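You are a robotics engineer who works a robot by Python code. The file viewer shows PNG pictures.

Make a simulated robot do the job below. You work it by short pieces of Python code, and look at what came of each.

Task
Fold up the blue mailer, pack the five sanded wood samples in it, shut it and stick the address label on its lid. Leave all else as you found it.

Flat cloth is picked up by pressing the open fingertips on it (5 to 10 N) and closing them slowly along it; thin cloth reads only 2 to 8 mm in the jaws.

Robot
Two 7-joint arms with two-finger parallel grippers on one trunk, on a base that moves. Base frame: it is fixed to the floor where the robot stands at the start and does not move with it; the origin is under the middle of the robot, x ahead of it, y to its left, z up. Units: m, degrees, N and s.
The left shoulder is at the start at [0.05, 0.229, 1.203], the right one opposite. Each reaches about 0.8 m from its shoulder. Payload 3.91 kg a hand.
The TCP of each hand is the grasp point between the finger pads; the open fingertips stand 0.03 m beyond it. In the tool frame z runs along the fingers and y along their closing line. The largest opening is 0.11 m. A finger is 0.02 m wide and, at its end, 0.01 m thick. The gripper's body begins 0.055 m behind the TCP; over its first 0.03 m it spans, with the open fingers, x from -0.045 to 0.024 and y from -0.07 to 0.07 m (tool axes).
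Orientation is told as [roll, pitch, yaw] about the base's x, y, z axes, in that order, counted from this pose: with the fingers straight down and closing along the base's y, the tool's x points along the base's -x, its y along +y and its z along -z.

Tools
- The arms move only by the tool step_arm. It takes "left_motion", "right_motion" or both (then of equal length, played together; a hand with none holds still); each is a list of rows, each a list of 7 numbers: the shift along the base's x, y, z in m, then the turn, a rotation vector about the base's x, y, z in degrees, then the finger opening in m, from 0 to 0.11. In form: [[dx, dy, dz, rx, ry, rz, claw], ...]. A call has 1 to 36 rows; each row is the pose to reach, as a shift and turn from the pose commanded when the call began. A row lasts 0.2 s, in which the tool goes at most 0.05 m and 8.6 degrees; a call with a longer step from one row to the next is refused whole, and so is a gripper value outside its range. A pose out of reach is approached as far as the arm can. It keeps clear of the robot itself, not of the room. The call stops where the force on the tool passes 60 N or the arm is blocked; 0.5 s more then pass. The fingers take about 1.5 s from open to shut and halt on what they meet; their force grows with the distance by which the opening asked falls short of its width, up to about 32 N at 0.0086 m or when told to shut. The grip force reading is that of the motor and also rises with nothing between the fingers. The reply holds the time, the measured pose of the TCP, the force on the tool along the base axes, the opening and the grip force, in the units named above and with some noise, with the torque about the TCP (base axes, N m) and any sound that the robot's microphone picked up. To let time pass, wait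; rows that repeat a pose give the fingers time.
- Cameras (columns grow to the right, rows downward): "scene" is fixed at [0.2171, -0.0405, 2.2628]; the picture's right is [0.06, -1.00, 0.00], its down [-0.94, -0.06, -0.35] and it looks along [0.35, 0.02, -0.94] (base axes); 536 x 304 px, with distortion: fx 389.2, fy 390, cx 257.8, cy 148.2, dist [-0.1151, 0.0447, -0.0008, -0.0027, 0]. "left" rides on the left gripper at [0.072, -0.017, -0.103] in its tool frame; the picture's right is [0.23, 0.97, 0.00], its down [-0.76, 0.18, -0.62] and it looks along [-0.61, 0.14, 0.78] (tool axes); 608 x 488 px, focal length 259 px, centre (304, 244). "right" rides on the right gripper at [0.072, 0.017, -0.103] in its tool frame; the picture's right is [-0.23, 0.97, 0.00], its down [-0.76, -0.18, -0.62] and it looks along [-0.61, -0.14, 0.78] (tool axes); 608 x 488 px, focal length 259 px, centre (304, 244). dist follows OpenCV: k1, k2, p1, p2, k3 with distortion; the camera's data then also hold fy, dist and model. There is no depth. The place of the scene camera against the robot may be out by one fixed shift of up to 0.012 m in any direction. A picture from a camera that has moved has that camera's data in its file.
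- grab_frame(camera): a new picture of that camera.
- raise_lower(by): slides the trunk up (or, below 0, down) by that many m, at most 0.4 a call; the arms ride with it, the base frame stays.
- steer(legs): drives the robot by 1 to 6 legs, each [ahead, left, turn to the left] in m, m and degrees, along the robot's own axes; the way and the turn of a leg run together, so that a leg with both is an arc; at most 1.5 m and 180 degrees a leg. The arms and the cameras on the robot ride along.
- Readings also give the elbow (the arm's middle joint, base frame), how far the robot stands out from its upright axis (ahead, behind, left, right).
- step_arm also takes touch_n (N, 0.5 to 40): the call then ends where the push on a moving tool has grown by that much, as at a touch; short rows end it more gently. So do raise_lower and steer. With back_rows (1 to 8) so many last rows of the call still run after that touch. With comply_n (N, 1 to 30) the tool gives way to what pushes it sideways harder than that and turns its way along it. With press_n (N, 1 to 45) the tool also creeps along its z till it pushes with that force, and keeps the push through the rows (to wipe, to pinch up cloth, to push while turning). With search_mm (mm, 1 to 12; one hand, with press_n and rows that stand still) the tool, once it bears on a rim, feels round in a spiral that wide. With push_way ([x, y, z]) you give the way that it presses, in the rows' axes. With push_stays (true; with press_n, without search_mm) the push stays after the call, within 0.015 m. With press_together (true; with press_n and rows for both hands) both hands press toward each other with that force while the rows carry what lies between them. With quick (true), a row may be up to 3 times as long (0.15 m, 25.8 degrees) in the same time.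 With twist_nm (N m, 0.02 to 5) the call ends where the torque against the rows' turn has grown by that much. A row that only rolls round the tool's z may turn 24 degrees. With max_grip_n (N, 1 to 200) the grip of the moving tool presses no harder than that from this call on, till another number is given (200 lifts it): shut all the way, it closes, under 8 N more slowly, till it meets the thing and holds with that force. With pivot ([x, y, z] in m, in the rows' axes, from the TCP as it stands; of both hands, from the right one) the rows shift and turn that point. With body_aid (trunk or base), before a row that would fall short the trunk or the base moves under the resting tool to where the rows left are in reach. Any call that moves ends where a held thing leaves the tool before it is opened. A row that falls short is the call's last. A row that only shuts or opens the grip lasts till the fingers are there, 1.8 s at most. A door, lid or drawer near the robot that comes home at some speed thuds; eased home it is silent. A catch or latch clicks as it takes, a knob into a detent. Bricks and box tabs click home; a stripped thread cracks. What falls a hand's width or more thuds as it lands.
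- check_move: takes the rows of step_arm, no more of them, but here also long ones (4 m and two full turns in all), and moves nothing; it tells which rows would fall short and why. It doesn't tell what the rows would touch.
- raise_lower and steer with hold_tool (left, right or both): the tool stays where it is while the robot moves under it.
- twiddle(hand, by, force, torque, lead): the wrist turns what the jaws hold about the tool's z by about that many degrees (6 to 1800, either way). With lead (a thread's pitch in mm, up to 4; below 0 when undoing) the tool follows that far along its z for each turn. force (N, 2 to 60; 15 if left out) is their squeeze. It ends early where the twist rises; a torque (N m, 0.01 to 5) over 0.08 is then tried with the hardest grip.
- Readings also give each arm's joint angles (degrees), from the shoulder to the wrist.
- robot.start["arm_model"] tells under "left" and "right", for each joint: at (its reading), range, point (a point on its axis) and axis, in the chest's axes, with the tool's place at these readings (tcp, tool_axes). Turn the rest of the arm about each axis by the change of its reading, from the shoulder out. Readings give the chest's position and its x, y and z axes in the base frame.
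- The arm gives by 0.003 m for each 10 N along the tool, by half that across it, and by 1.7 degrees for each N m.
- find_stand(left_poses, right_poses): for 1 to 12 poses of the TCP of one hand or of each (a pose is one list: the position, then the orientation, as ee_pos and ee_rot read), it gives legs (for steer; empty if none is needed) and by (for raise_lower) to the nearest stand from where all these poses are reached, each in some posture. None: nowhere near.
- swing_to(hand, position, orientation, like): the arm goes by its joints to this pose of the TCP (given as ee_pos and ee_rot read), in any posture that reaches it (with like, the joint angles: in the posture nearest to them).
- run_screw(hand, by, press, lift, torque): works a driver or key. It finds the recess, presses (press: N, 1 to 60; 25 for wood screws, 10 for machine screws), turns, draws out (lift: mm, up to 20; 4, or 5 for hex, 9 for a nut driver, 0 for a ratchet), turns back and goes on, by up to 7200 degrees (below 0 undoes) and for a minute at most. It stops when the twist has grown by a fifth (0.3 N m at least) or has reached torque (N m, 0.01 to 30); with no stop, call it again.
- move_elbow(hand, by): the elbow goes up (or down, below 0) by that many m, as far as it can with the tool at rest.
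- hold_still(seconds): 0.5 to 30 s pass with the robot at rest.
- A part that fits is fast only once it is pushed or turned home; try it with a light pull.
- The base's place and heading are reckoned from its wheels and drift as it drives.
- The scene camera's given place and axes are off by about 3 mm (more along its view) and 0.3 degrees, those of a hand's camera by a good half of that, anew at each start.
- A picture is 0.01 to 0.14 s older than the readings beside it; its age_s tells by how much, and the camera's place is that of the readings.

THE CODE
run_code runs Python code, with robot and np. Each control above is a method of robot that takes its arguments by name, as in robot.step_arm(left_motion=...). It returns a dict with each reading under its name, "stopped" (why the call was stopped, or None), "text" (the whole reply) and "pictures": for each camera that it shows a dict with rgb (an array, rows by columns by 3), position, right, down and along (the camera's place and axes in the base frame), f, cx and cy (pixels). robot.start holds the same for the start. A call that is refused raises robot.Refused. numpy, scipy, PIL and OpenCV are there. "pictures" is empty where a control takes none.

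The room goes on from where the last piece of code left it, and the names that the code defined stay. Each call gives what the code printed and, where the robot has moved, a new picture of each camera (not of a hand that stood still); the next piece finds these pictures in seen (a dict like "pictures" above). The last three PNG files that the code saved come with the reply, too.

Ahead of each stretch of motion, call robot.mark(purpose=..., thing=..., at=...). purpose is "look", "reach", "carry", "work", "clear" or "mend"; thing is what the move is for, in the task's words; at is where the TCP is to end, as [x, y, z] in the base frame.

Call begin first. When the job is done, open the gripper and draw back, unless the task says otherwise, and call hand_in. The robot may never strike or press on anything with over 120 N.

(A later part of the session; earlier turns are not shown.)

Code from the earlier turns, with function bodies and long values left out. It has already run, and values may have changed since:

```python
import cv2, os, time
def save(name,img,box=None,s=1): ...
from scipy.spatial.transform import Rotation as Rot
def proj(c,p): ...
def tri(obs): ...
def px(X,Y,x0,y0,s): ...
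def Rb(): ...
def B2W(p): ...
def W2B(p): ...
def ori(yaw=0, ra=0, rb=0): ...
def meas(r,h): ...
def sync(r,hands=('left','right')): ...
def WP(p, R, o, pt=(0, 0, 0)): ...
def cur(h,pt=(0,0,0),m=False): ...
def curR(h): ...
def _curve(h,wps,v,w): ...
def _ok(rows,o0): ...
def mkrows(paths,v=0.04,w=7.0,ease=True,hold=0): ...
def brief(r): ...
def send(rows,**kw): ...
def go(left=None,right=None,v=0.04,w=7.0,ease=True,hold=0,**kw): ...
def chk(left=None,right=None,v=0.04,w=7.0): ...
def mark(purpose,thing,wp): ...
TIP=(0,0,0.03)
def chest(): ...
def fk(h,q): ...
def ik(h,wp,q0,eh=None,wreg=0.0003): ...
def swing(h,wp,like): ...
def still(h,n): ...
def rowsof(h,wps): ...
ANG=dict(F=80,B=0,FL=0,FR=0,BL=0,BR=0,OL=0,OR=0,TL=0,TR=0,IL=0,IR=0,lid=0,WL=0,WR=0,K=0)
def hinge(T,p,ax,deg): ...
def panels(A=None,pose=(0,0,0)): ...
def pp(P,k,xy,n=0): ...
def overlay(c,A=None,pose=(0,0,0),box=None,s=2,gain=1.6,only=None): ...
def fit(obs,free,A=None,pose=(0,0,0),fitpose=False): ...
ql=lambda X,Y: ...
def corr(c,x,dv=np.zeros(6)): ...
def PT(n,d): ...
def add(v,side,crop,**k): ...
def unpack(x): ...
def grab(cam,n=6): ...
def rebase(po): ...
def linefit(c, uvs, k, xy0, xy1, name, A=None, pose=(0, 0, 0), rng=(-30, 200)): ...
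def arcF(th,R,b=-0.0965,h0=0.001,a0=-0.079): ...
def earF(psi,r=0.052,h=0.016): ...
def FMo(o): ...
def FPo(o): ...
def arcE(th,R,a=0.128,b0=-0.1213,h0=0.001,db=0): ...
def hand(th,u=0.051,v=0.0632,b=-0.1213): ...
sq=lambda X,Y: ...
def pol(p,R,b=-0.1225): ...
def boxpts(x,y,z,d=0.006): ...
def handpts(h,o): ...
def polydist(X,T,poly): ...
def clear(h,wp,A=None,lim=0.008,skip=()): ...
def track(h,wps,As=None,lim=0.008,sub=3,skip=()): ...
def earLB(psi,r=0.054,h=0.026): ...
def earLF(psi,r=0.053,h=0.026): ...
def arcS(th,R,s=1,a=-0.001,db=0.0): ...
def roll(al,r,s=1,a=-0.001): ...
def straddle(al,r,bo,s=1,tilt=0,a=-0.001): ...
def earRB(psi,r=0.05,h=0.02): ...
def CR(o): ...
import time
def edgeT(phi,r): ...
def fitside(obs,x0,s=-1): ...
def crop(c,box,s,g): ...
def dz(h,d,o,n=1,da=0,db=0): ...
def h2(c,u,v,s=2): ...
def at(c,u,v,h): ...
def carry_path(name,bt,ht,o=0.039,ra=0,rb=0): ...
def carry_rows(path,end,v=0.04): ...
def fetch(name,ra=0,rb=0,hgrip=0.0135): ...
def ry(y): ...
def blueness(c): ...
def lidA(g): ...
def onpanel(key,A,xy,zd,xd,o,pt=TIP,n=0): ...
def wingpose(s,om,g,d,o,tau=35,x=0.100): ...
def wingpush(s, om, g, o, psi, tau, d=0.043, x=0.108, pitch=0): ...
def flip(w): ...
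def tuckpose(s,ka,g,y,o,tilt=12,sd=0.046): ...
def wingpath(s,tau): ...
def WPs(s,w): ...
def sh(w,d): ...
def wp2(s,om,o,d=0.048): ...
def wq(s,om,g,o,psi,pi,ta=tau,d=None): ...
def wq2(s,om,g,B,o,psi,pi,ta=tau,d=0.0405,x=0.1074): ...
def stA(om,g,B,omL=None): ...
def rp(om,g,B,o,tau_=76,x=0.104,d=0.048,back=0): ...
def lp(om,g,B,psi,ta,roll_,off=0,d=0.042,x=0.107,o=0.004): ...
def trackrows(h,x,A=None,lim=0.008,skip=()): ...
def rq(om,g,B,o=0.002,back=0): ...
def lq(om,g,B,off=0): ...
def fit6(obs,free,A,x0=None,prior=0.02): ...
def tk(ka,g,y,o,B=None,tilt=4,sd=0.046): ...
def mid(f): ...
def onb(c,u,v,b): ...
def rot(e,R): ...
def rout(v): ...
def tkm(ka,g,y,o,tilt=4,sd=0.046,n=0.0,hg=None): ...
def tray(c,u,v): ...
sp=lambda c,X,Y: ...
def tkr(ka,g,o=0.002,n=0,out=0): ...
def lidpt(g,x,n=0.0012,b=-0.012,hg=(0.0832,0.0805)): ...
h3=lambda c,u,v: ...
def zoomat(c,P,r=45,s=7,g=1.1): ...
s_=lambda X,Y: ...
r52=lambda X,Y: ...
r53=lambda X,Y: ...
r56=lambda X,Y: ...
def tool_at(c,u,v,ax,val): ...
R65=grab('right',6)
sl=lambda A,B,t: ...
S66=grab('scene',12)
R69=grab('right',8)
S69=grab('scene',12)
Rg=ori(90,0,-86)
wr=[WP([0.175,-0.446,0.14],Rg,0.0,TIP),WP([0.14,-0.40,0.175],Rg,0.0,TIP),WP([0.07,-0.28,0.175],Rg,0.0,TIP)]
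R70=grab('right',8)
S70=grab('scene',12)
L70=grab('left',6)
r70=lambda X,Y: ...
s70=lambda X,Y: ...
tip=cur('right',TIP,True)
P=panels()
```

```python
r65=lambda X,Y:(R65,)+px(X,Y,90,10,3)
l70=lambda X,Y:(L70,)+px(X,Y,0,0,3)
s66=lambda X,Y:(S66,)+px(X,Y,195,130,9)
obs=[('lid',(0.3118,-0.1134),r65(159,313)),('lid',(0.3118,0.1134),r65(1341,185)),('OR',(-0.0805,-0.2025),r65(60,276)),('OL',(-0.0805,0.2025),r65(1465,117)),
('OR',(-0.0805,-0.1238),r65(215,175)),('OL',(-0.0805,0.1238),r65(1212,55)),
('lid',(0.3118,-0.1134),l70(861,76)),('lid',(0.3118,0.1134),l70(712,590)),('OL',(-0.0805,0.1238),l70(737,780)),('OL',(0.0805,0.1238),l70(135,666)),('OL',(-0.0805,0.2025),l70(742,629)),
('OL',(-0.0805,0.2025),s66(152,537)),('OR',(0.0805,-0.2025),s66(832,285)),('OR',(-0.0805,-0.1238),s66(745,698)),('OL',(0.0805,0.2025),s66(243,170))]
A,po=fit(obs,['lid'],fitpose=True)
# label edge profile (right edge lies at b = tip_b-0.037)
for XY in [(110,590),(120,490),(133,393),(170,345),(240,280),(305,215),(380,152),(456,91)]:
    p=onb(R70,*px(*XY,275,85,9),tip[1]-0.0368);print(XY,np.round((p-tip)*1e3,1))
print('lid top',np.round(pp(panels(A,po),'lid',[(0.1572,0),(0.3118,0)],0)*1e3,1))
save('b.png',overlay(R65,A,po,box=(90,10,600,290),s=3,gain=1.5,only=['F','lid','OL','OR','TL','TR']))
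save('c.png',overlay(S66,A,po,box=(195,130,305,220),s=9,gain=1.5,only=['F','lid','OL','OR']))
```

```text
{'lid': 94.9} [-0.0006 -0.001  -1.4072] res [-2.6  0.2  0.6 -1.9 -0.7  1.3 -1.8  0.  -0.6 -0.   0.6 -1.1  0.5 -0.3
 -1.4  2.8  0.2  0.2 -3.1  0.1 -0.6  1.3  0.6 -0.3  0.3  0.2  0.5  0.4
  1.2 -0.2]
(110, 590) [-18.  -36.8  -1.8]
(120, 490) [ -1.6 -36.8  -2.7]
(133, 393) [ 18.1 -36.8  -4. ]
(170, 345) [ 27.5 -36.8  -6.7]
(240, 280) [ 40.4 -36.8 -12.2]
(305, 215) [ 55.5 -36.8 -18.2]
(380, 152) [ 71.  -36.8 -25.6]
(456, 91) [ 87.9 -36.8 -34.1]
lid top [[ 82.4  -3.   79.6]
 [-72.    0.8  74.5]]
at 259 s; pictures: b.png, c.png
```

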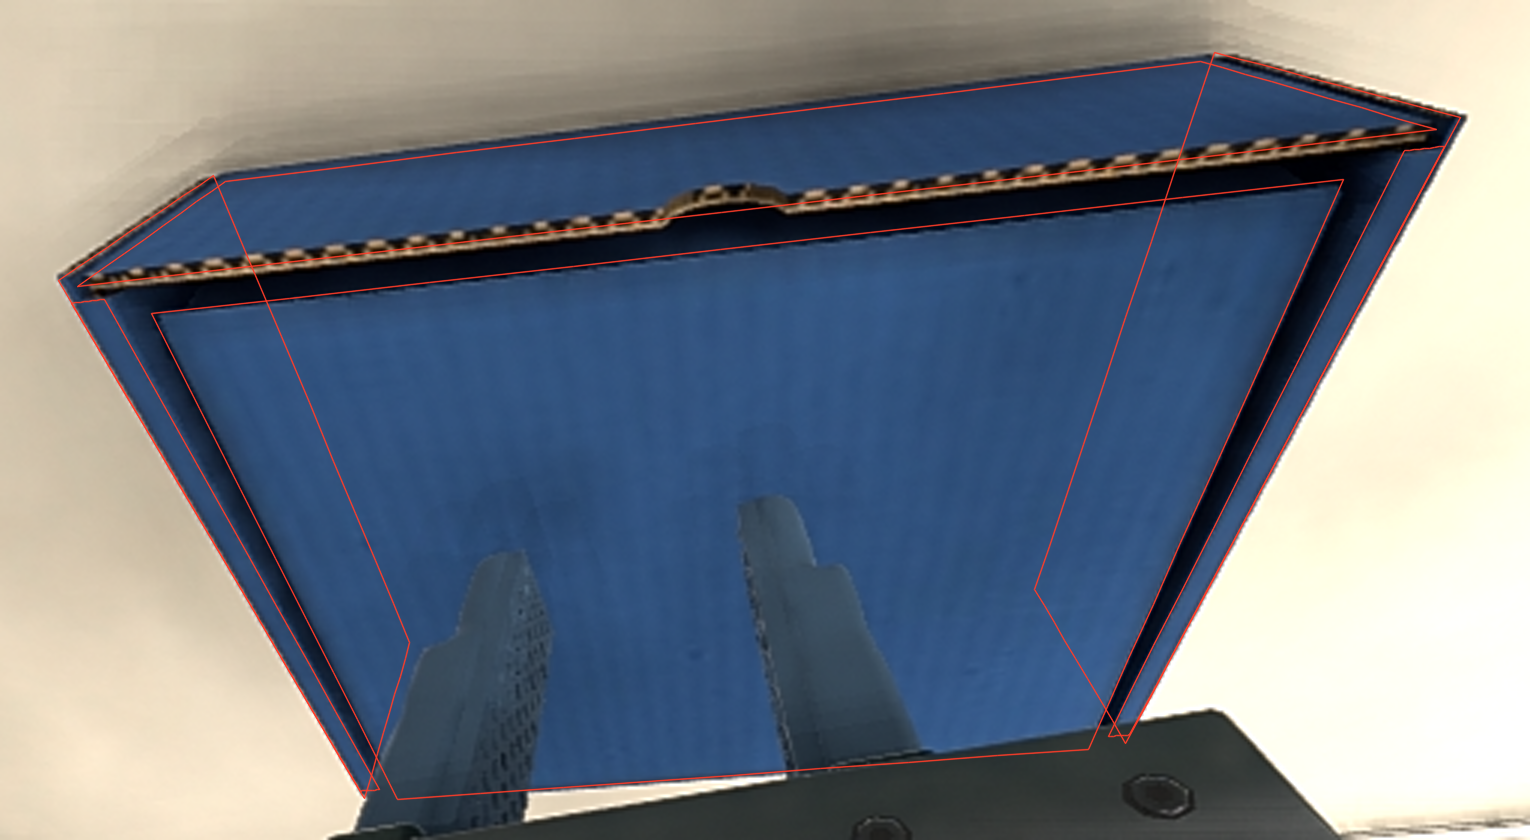

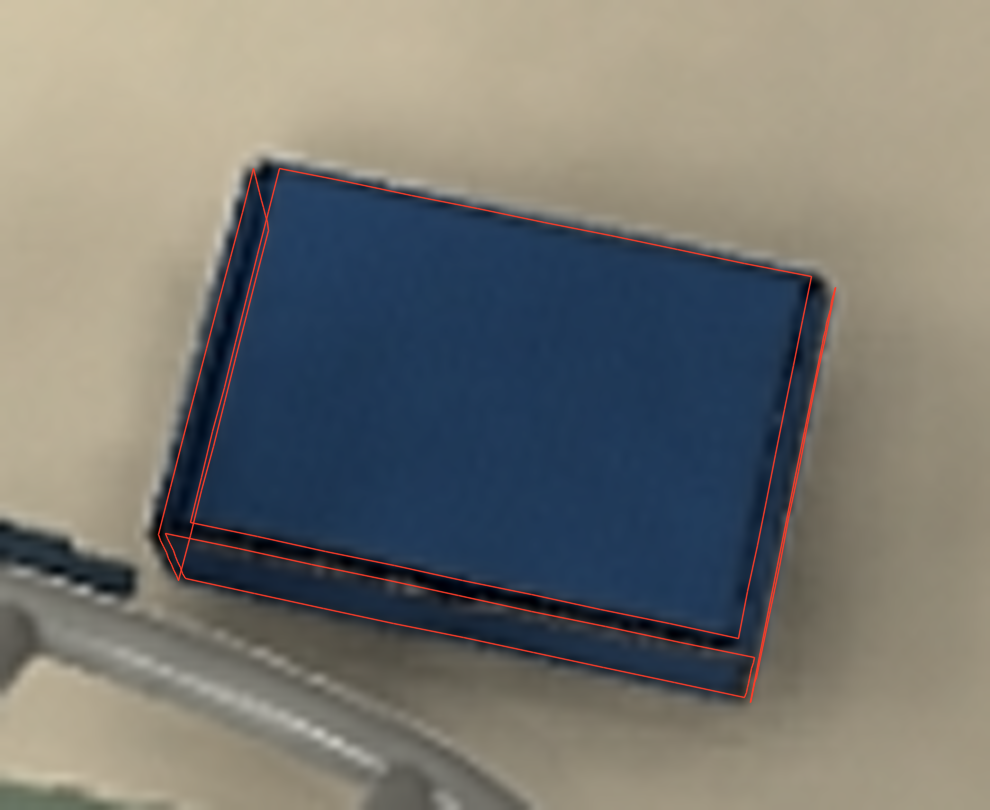

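```python
rebase(po);ANG['lid']=94.9
LBb=-0.019;FAR=0.060
def lidh(a): return 0.0786+(a-0.005)*0.033
def laypose(ht,p,o=0.0):
    pr=np.radians(p);dh=ht-0.019*np.sin(pr)-lidh(FAR)
    ta=FAR-0.019*np.cos(pr)-np.sqrt(0.0765**2-min(dh,0.033)**2)
    return WP([ta,LBb-0.001,ht],ori(90,0,-(90-p)),o,TIP)
wr=[WP([0.005,-0.13,0.152],ori(90,0,-86),0,TIP),WP([-0.027,-0.035,0.134],ori(90,0,-86),0,TIP),WP([-0.031,LBb-0.001,0.123],ori(90,0,-86),0,TIP)]
wl=[WP([-0.04,0.12,0.125],ori(90,-52,0),0.004,TIP),WP([0.035,0.075,0.135],ori(90,-36,0),0.004,TIP)]
lay=[laypose(0.114,5),laypose(0.103,10),laypose(0.093,15)]
for w in lay: print(np.round(W2B(w[0]+w[1].apply(TIP)),4))
wd=[WP([-0.045,LBb,0.097],ori(90,0,-75),0.008,TIP),WP([-0.075,LBb,0.105],ori(90,0,-72),0.008,TIP),WP([-0.085,-0.10,0.12],ori(90,0,-65),0.008,TIP)]
track('right',wr+lay+wd,lim=0.004)
pl=[WP([0.04,0.0,0.11],ori(90,-8,0),0.004,TIP),WP([0.041,LBb,0.082],ori(90,0,0),0.004,TIP),WP([0.003,LBb-0.025,0.08],ori(90,0,0),0.085,TIP)]
track('left',wl+pl,lim=0.004)
chk(left=wl,right=wr,v=0.03)
chk(right=wr+lay+wd,v=0.03)
chk(left=wl+pl,v=0.03)
```

```text
{'C': array([0.6172, 0.0096, 0.799 ]), 'yaw': np.float64(-8.67031763630155)}
[-0.0284 -0.02    0.114 ]
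[-0.0327 -0.02    0.103 ]
[-0.0345 -0.02    0.093 ]
0 [  51   41 -117  120  -49  -98   24]  
1 [  44   23 -115  111  -49 -107   17]  
2 [  42   20 -115  108  -49 -107   18]  
3 [  42   20 -115  106  -48 -106   19]  
4 [  41   20 -113  108  -44 -104   18]  
5 [  41   21 -112  110  -40 -102   18]  
6 [  40   21 -112  111  -40 -104   17]  
7 [  39   20 -113  116  -40 -109   14]  
8 [  42   38 -115  132  -37 -104   15]  
0 [ 31  53 -54 108 -80  54 -63]  
1 [ 49  36 -62  96 -97  67 -45]  
2 [  62   11  -77   82 -115   85  -24]  
3 [  63    2  -82   71 -118   88  -24]  1.0:f+/lid 4,f-/lid 3
4 [  61    1  -83   76 -120   89  -17]  0.3:f-/lid 3 | 0.7:f-/lid 2 | 1.0:f-/lid 1
11 rows: every row is in reach
17 rows: right hand would fall short: row 14, 15, 16, 17 (row 14: the arm would meet the robot's body; short by 0.013 m and 2.0 degrees; no clear posture reaches the last pose from here; it does with the base 0.0 m ahead and 0.1 to the left; it does with the tool turned by [-3.0, 11.0, -10.0] degrees about the base axes; with body_aid the robot looks for a place from which the rows are in reach)
18 rows: every row is in reach
at 259 s; pictures: scene
```

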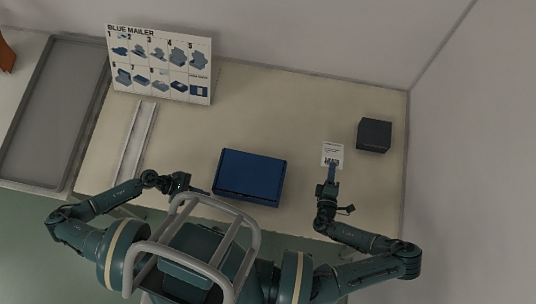

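```python
Z=lambda d:Rot.from_euler('z',d,degrees=True)
for wd in ([WP([-0.060,LBb,0.099],ori(90,0,-75),0.008,TIP)],
           [WP([-0.066,LBb,0.101],ori(90,0,-75),0.008,TIP)],
           [WP([-0.066,LBb,0.100],ori(90,0,-80),0.008,TIP)],
           [WP([-0.060,LBb,0.099],ori(90,0,-75),0.008,TIP),WP([-0.066,LBb-0.03,0.108],Z(12)*ori(90,0,-75),0.008,TIP),WP([-0.07,LBb-0.12,0.13],Z(25)*ori(90,0,-70),0.008,TIP)],
           ):
    chk(right=wr+lay+wd,v=0.02)
```

```text
19 rows: every row is in reach
19 rows: every row is in reach
19 rows: right hand would fall short: row 19 (row 19: the arm would meet the robot's body; short by 0.006 m and 1.0 degrees; no clear posture reaches the last pose from here; it does with the base -0.071 m ahead and 0.071 to the left; it does with the tool turned by [-3.0, 0.0, -15.0] degrees about the base axes; with body_aid the robot looks for a place from which the rows are in reach)
26 rows: every row is in reach
at 259 s; pictures: scene
```

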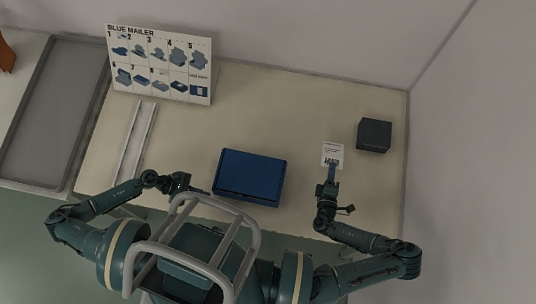

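```python
mark('carry','address label',wr[-1])
r=go(left=wl,right=wr,v=0.028,w=5)
time.sleep(1.0)
R71=grab('right',8);S71=grab('scene',12);L71=grab('left',6)
tip=cur('right',TIP,True);print('tip',np.round(tip,4))
def lab_ov(c,box,s,g=1.3):
    im=np.clip(crop(c,box,s,g),0,255).astype(np.uint8).copy()
    V=np.array([[FAR,LBb+.038],[FAR,LBb-.038],[FAR-.114,LBb-.038],[FAR-.114,LBb+.038]]);V=np.c_[V,lidh(V[:,0])]
    uv=(proj(c,B2W(V))-box[:2]+.5)*s-.5
    cv2.polylines(im,[np.round(uv).astype(np.int32)],True,(255,60,40),1,cv2.LINE_AA);return im
save('a.png',lab_ov(R71,(200,0,520,300),3.2))
save('b.png',lab_ov(L71,(0,0,608,340),2.4))
save('c.png',lab_ov(S71,(195,130,305,220),9,1.4))
```

```text
t=261.4 stopped=None
 L tcp(box mm)=[ 36.2  94.1 158.5] rpy=[ 0.1 36.  90.4] F=[ 0.9 -0.1 -0.3] M=[0.   0.   0.01] open=0.0035 grip=0.1 q=[ 51  36 -64  96 -96  66 -45] elb=[-0.17  0.42  0.31]
 R tcp(box mm)=[-63.  -18.7 125. ] rpy=[-85.8   0.1  89.8] F=[-0.1  0.4  0.5] M=[ 0.03 -0.02  0.02] open=0.0002 grip=31.5 q=[  33   22 -104  108  -57 -100   12] elb=[-0.21 -0.31  0.21]
  >> left joints allow a turn about the tool's z of: [120.0, -220.0]
  >> right joints allow a turn about the tool's z of: [170.0, -200.0]
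tip [-0.033  -0.0189  0.1228]
at 261 s; pictures: scene, right, left, a.png, b.png, c.png
```

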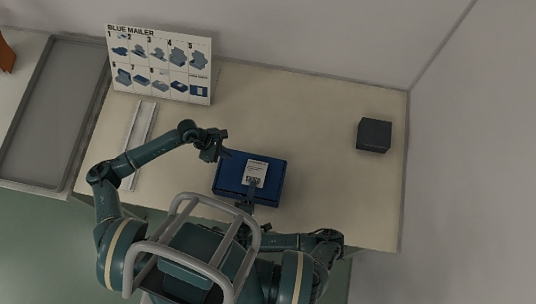

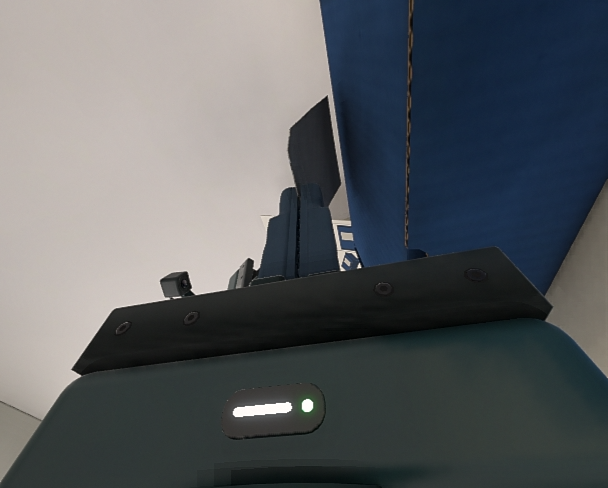

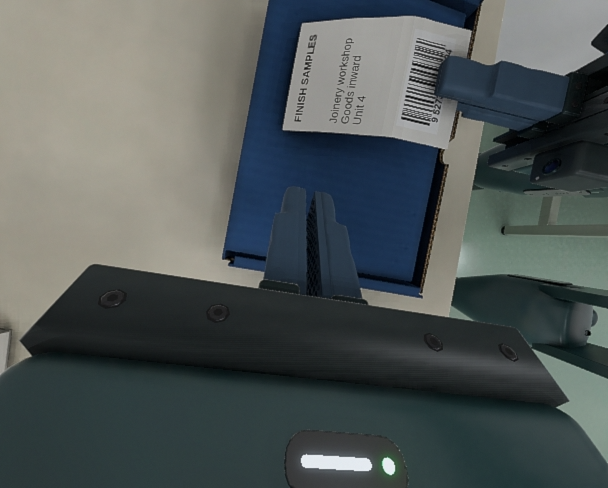

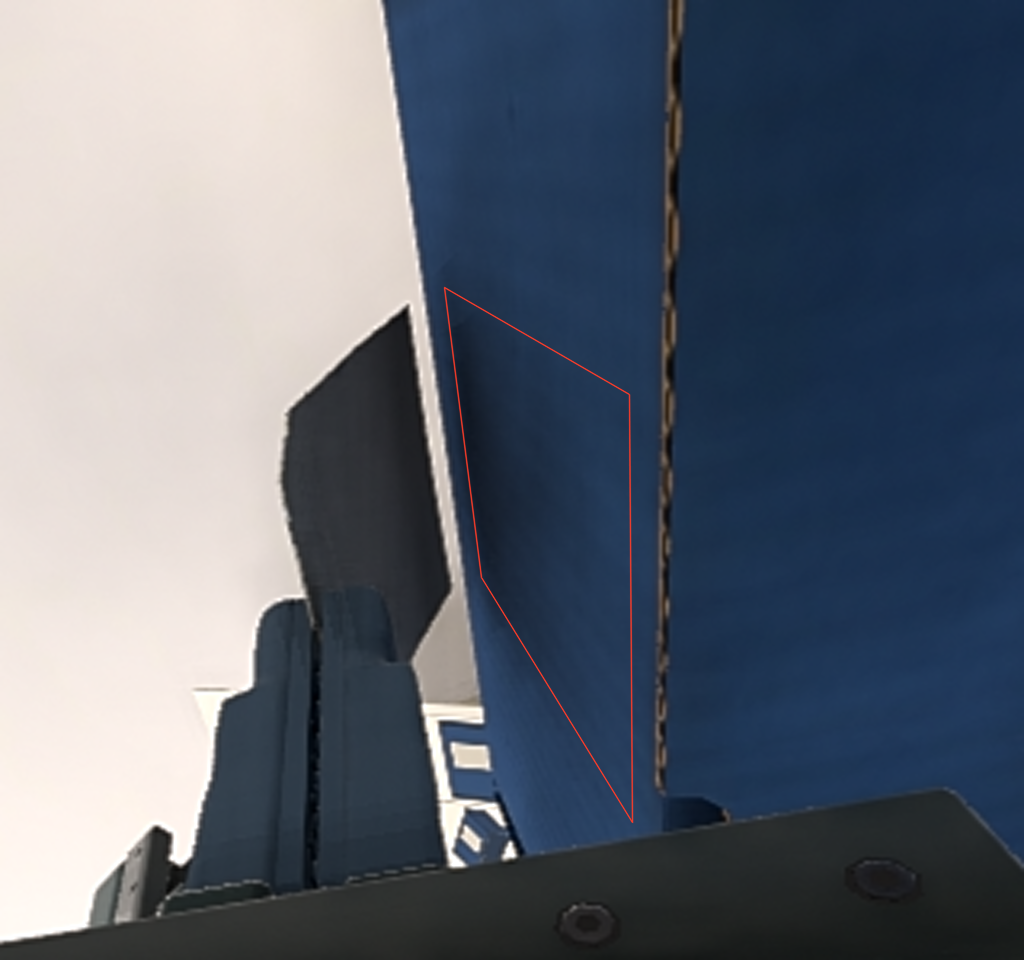

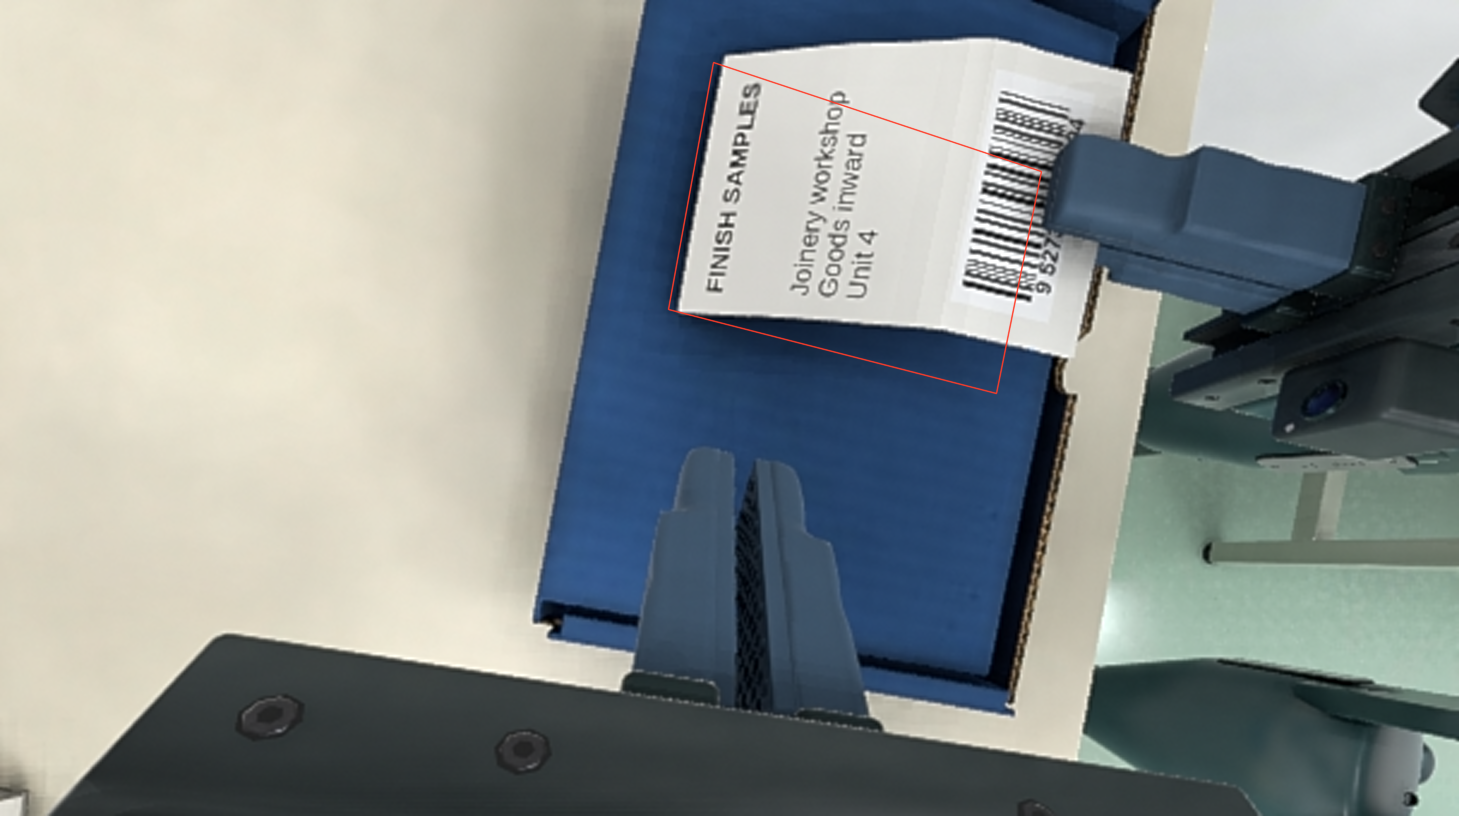

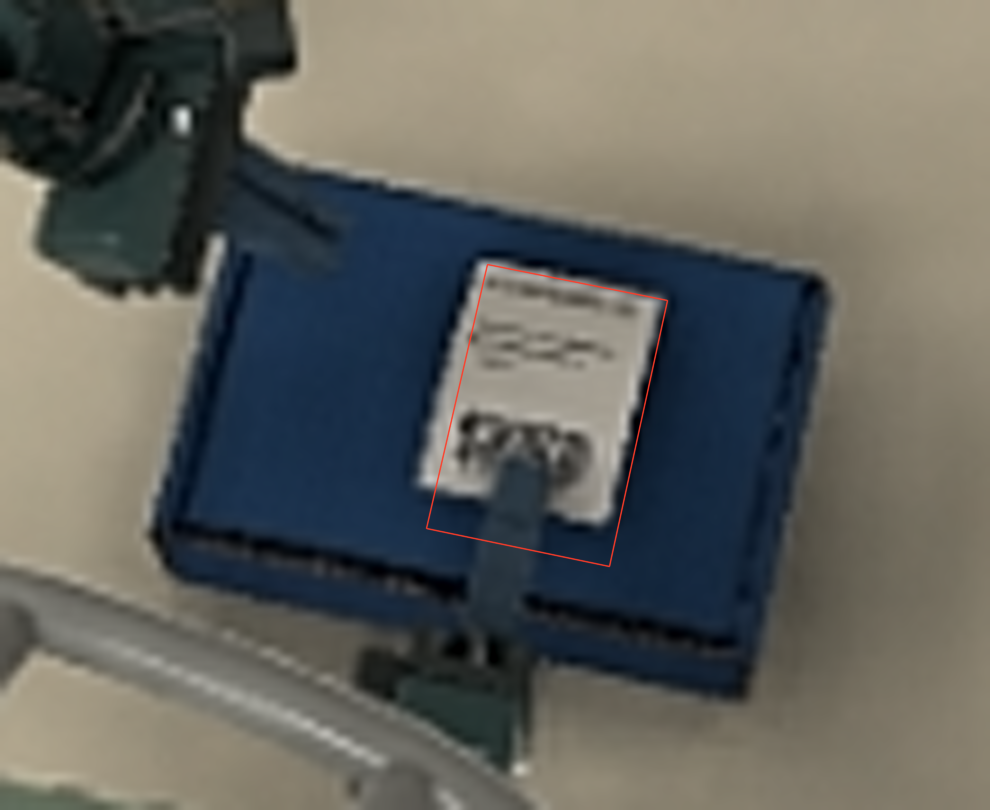

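```python
r71=lambda X,Y:(R71,)+px(X,Y,200,0,3.2)
l71=lambda X,Y:(L71,)+px(X,Y,0,0,2.4)
for k,o in dict(FR=[r71(408,305),l71(724,55)],FL=[r71(451,586),l71(677,313)],NR=[r71(281,480),l71(1131,73)]).items():
    p,e=tri(o);print(k,np.round(W2B(p)*1e3,1),e)
lay=[WP([-0.0295,LBb-0.001,0.114],ori(90,0,-85),0,TIP),WP([-0.0325,LBb-0.001,0.104],ori(90,0,-80),0,TIP),WP([-0.034,LBb-0.001,0.094],ori(90,0,-75),0,TIP)]
wl=[WP([0.040,0.025,0.125],ori(90,-20,0),0.004,TIP),WP([0.042,-0.008,0.112],ori(90,-8,0),0.004,TIP)]
rows=mkrows({'left':wl,'right':lay},v=0.008,w=3)
print(len(rows['right']))
mark('carry','address label',lay[-1])
r=send(rows)
R72=grab('right',8);S72=grab('scene',12);L72=grab('left',6)
tip=cur('right',TIP,True);print('tip',np.round(tip,4))
save('a.png',lab_ov(R72,(200,0,520,300),3.2))
save('b.png',lab_ov(L72,(100,0,608,340),2.8))
```

```text
FR [ 57.2 -54.8  89.2] [0.0013, 0.0013]
FL [57.8 20.8 89. ] [0.0021, 0.0021]
NR [-49.2 -55.1 123.2] [0.0012, 0.0012]
14
t=264.5 stopped=None
 L tcp(box mm)=[ 44.   -4.  141.4] rpy=[ 0.   7.7 90.3] F=[-0.9  0.3 -0.2] M=[-0.03 -0.   -0.05] open=0.0035 grip=0.0 q=[  64   10  -79   80 -113   84  -24] elb=[-0.1   0.29  0.33]
 R tcp(box mm)=[-63.7 -20.  100.3] rpy=[-74.7   0.2  89.9] F=[-0.5  0.5 -0.8] M=[ 0.03 -0.01  0.04] open=0.0002 grip=31.9 q=[  31   23 -101  110  -47  -96   10] elb=[-0.22 -0.31  0.21]
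  >> left joints allow a turn about the tool's z of: [150.0, -220.0]
  >> right joints allow a turn about the tool's z of: [150.0, -220.0]
tip [-0.0347 -0.02    0.0924]
at 265 s; pictures: scene, right, left, a.png, b.png
```

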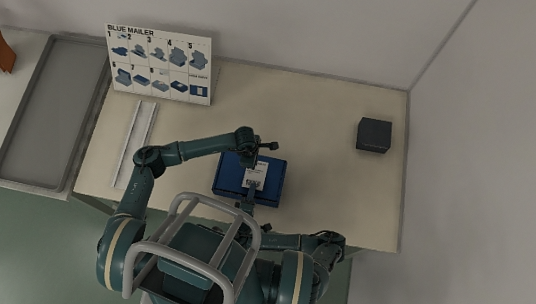

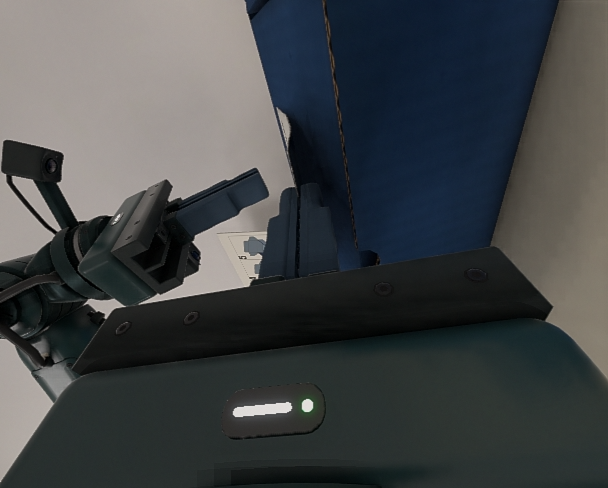

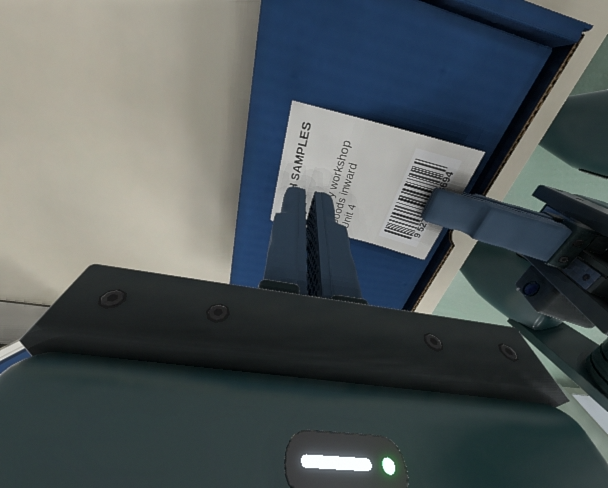

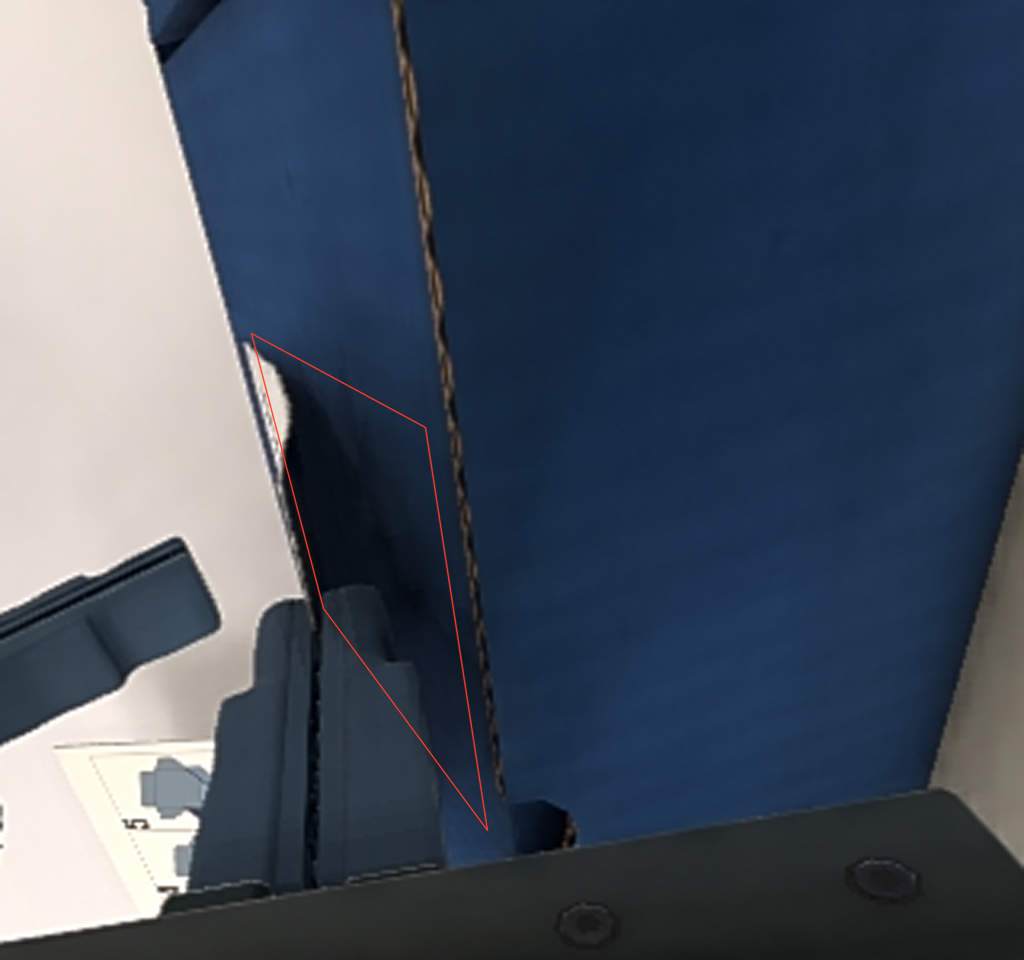

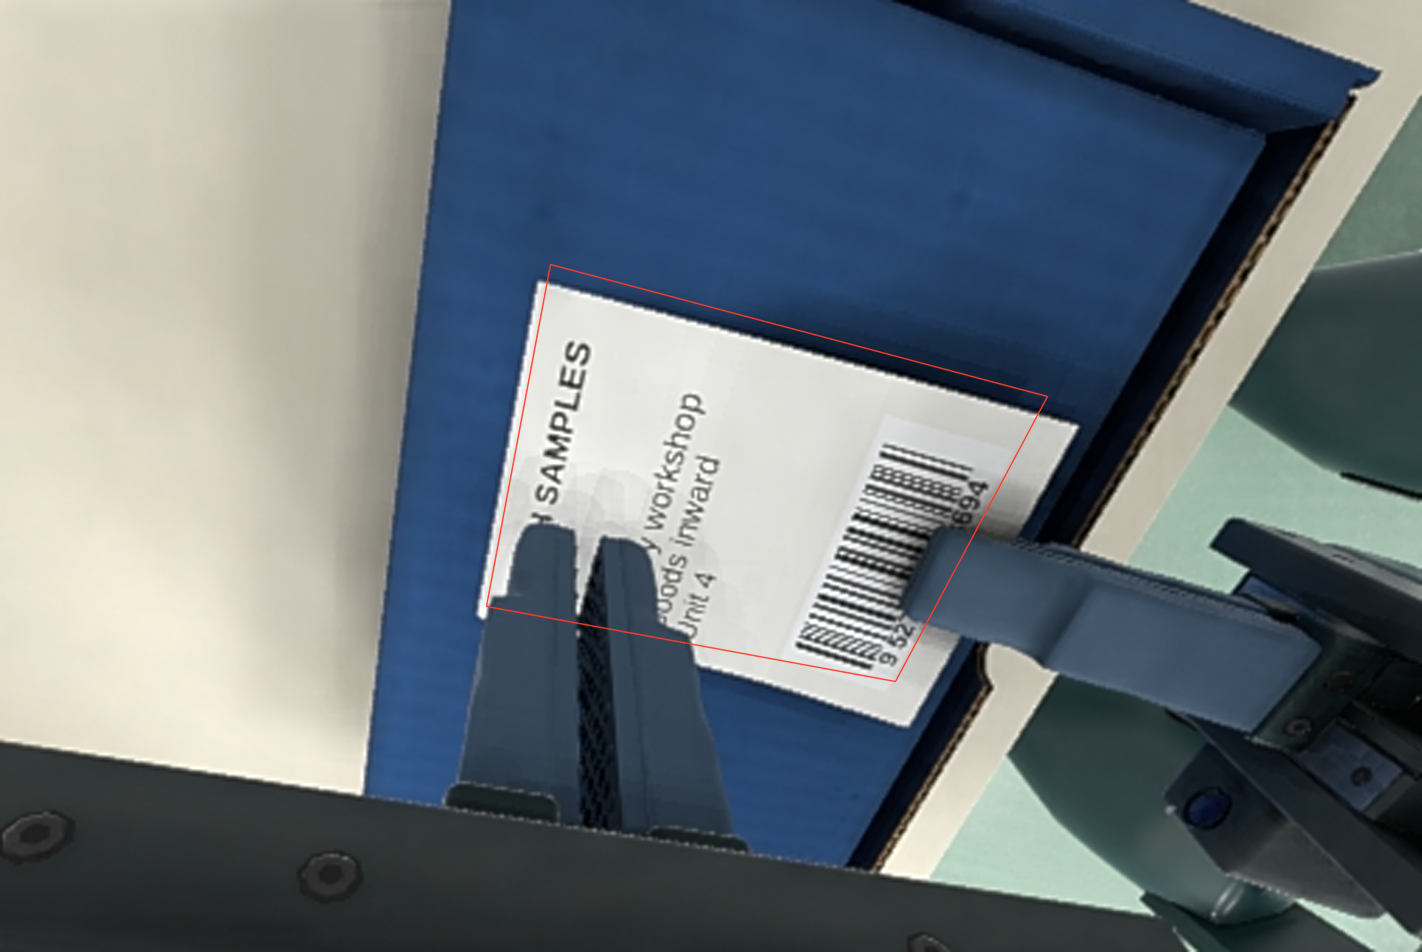

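```python
wl=[WP([0.040,-0.016,0.096],ori(90,-2,0),0.004,TIP),WP([0.040,LBb+0.001,0.0835],ori(90,0,0),0.004,TIP)]
mark('work','address label',wl[-1])
r=go(left=wl,v=0.012,w=3)
r=send(still('left',5),press_n=7)
R73=grab('right',8);L73=grab('left',6)
print('tip',np.round(cur('left',TIP,True),4))
save('a.png',lab_ov(R73,(200,0,520,300),3.2))
save('b.png',lab_ov(L73,(100,0,608,340),2.8))
```

```text
t=265.8 stopped=None
 L tcp(box mm)=[ 40.8 -19.2 114. ] rpy=[-0.1  0.  90.4] F=[-0.1  0.8  0.1] M=[0.01 0.01 0.  ] open=0.0035 grip=0.1 q=[  64    3  -84   72 -116   86  -23] elb=[-0.09  0.25  0.33]
 R tcp(box mm)=[-63.7 -20.  100.4] rpy=[-74.7   0.2  89.9] F=[-0.1 -1.1 -0.3] M=[ 0.07 -0.01 -0.01] open=0.0002 grip=31.3 q=[  31   23 -101  110  -47  -96   10] elb=[-0.22 -0.31  0.21]
  >> left joints allow a turn about the tool's z of: [150.0, -220.0]
t=267.0 stopped=None
 L tcp(box mm)=[ 40.3 -18.6 111. ] rpy=[-0.2  0.  90.4] F=[-0.7  1.6  6.8] M=[ 0.04 -0.    0.  ] open=0.0033 grip=0.0 q=[  64    3  -84   72 -116   86  -23] elb=[-0.09  0.25  0.33]
 R tcp(box mm)=[-63.7 -20.  100.4] rpy=[-74.8   0.2  89.9] F=[ 1.  -0.9 -0.8] M=[0.03 0.   0.  ] open=0.0002 grip=32.3 q=[  31   23 -101  110  -47  -96   10] elb=[-0.22 -0.31  0.21]
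  >> left_mean force: [-0.98, 1.28, 5.26]
  >> right_mean force: [0.63, -0.23, -0.22]
  >> left joints allow a turn about the tool's z of: [150.0, -220.0]
tip [ 0.0404 -0.0186  0.081 ]
at 267 s; pictures: scene, left, a.png, b.png
```

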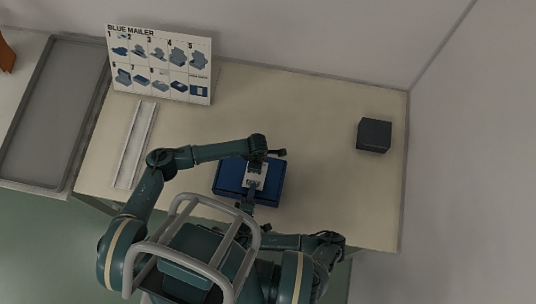

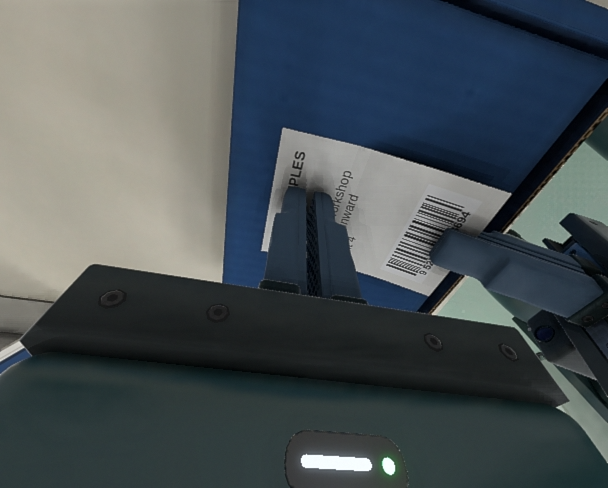

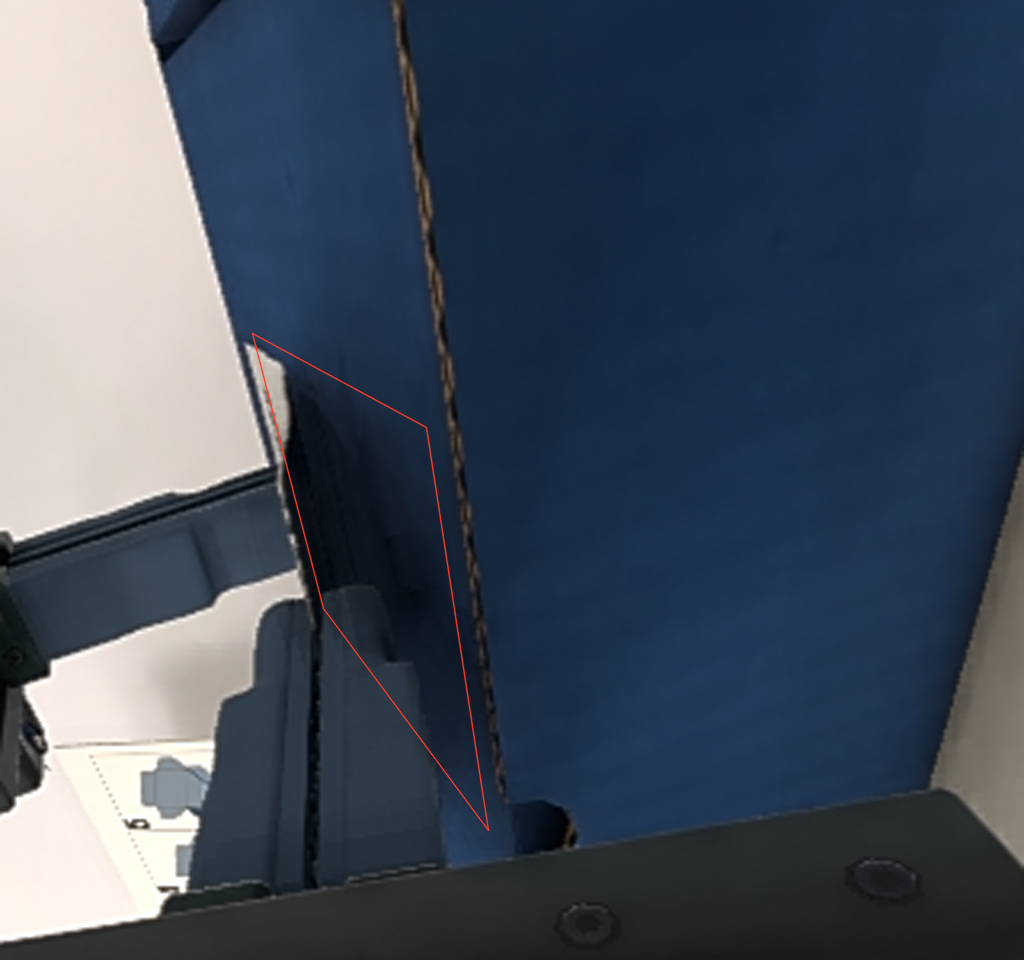

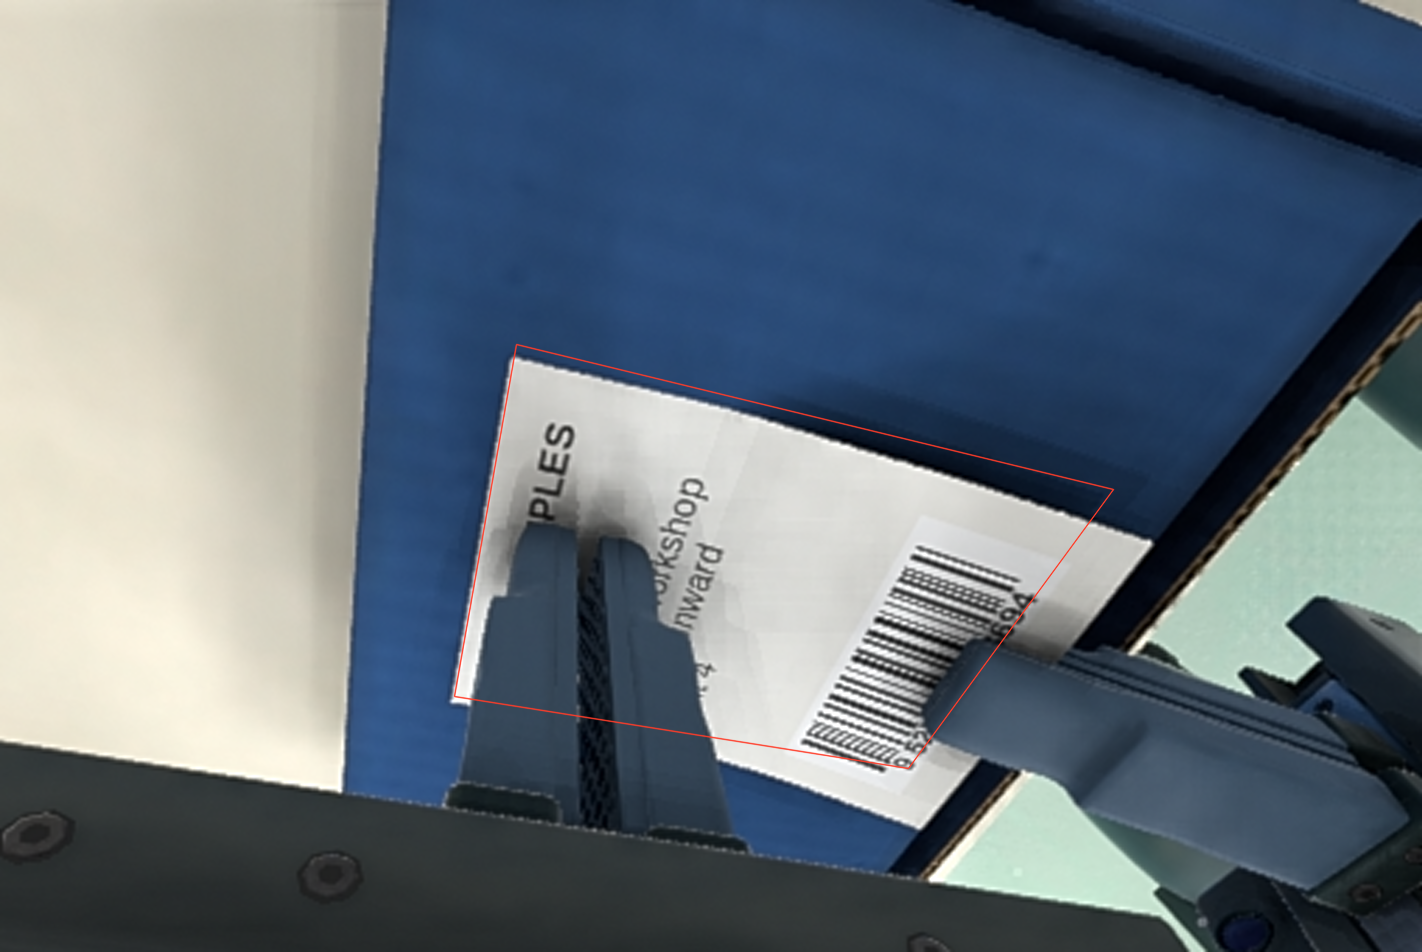

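```python
Rg=ori(90,0,-75)
w0=WP([-0.0345,LBb-0.001,0.0965],Rg,0.007,TIP)
w1=WP([-0.066,LBb-0.001,0.1035],Rg,0.007,TIP)
x0=rowsof('right',[w0])[0];x1=rowsof('right',[w1])[0]
x=np.array([np.r_[x0[:6]*0.5,0.007],x0]+[x0+(x1-x0)*t for t in (0.1,0.35,0.62,0.87,1.0)])
print(robot.check_move(right_motion=np.round(x,5).tolist())['text'])
mark('clear','address label',w1)
r=send({'right':x})
time.sleep(0.5)
R74=grab('right',8);L74=grab('left',6)
print('tip',np.round(cur('right',TIP,True),4))
save('a.png',lab_ov(R74,(200,0,520,300),3.2))
save('b.png',lab_ov(L74,(100,0,608,340),2.8))
```

```text
every row is in reach
t=268.9 stopped=None
 L tcp(box mm)=[ 40.3 -18.7 111. ] rpy=[-0.3  0.1 90.3] F=[-0.2  0.7  6.2] M=[ 0.06 -0.02  0.03] open=0.0033 grip=0.1 q=[  64    3  -84   71 -116   86  -23] elb=[-0.09  0.25  0.33]
 R tcp(box mm)=[-94.5 -19.4 110.2] rpy=[-74.8   0.2  89.9] F=[0.4 0.3 0.4] M=[0. 0. 0.] open=0.0060 grip=0.1 q=[  29   23 -103  113  -50 -101    8] elb=[-0.22 -0.31  0.21]
  >> right joints allow a turn about the tool's z of: [80.0, -200.0]
tip [-0.0656 -0.0195  0.1023]
at 269 s; pictures: scene, right, a.png, b.png
```

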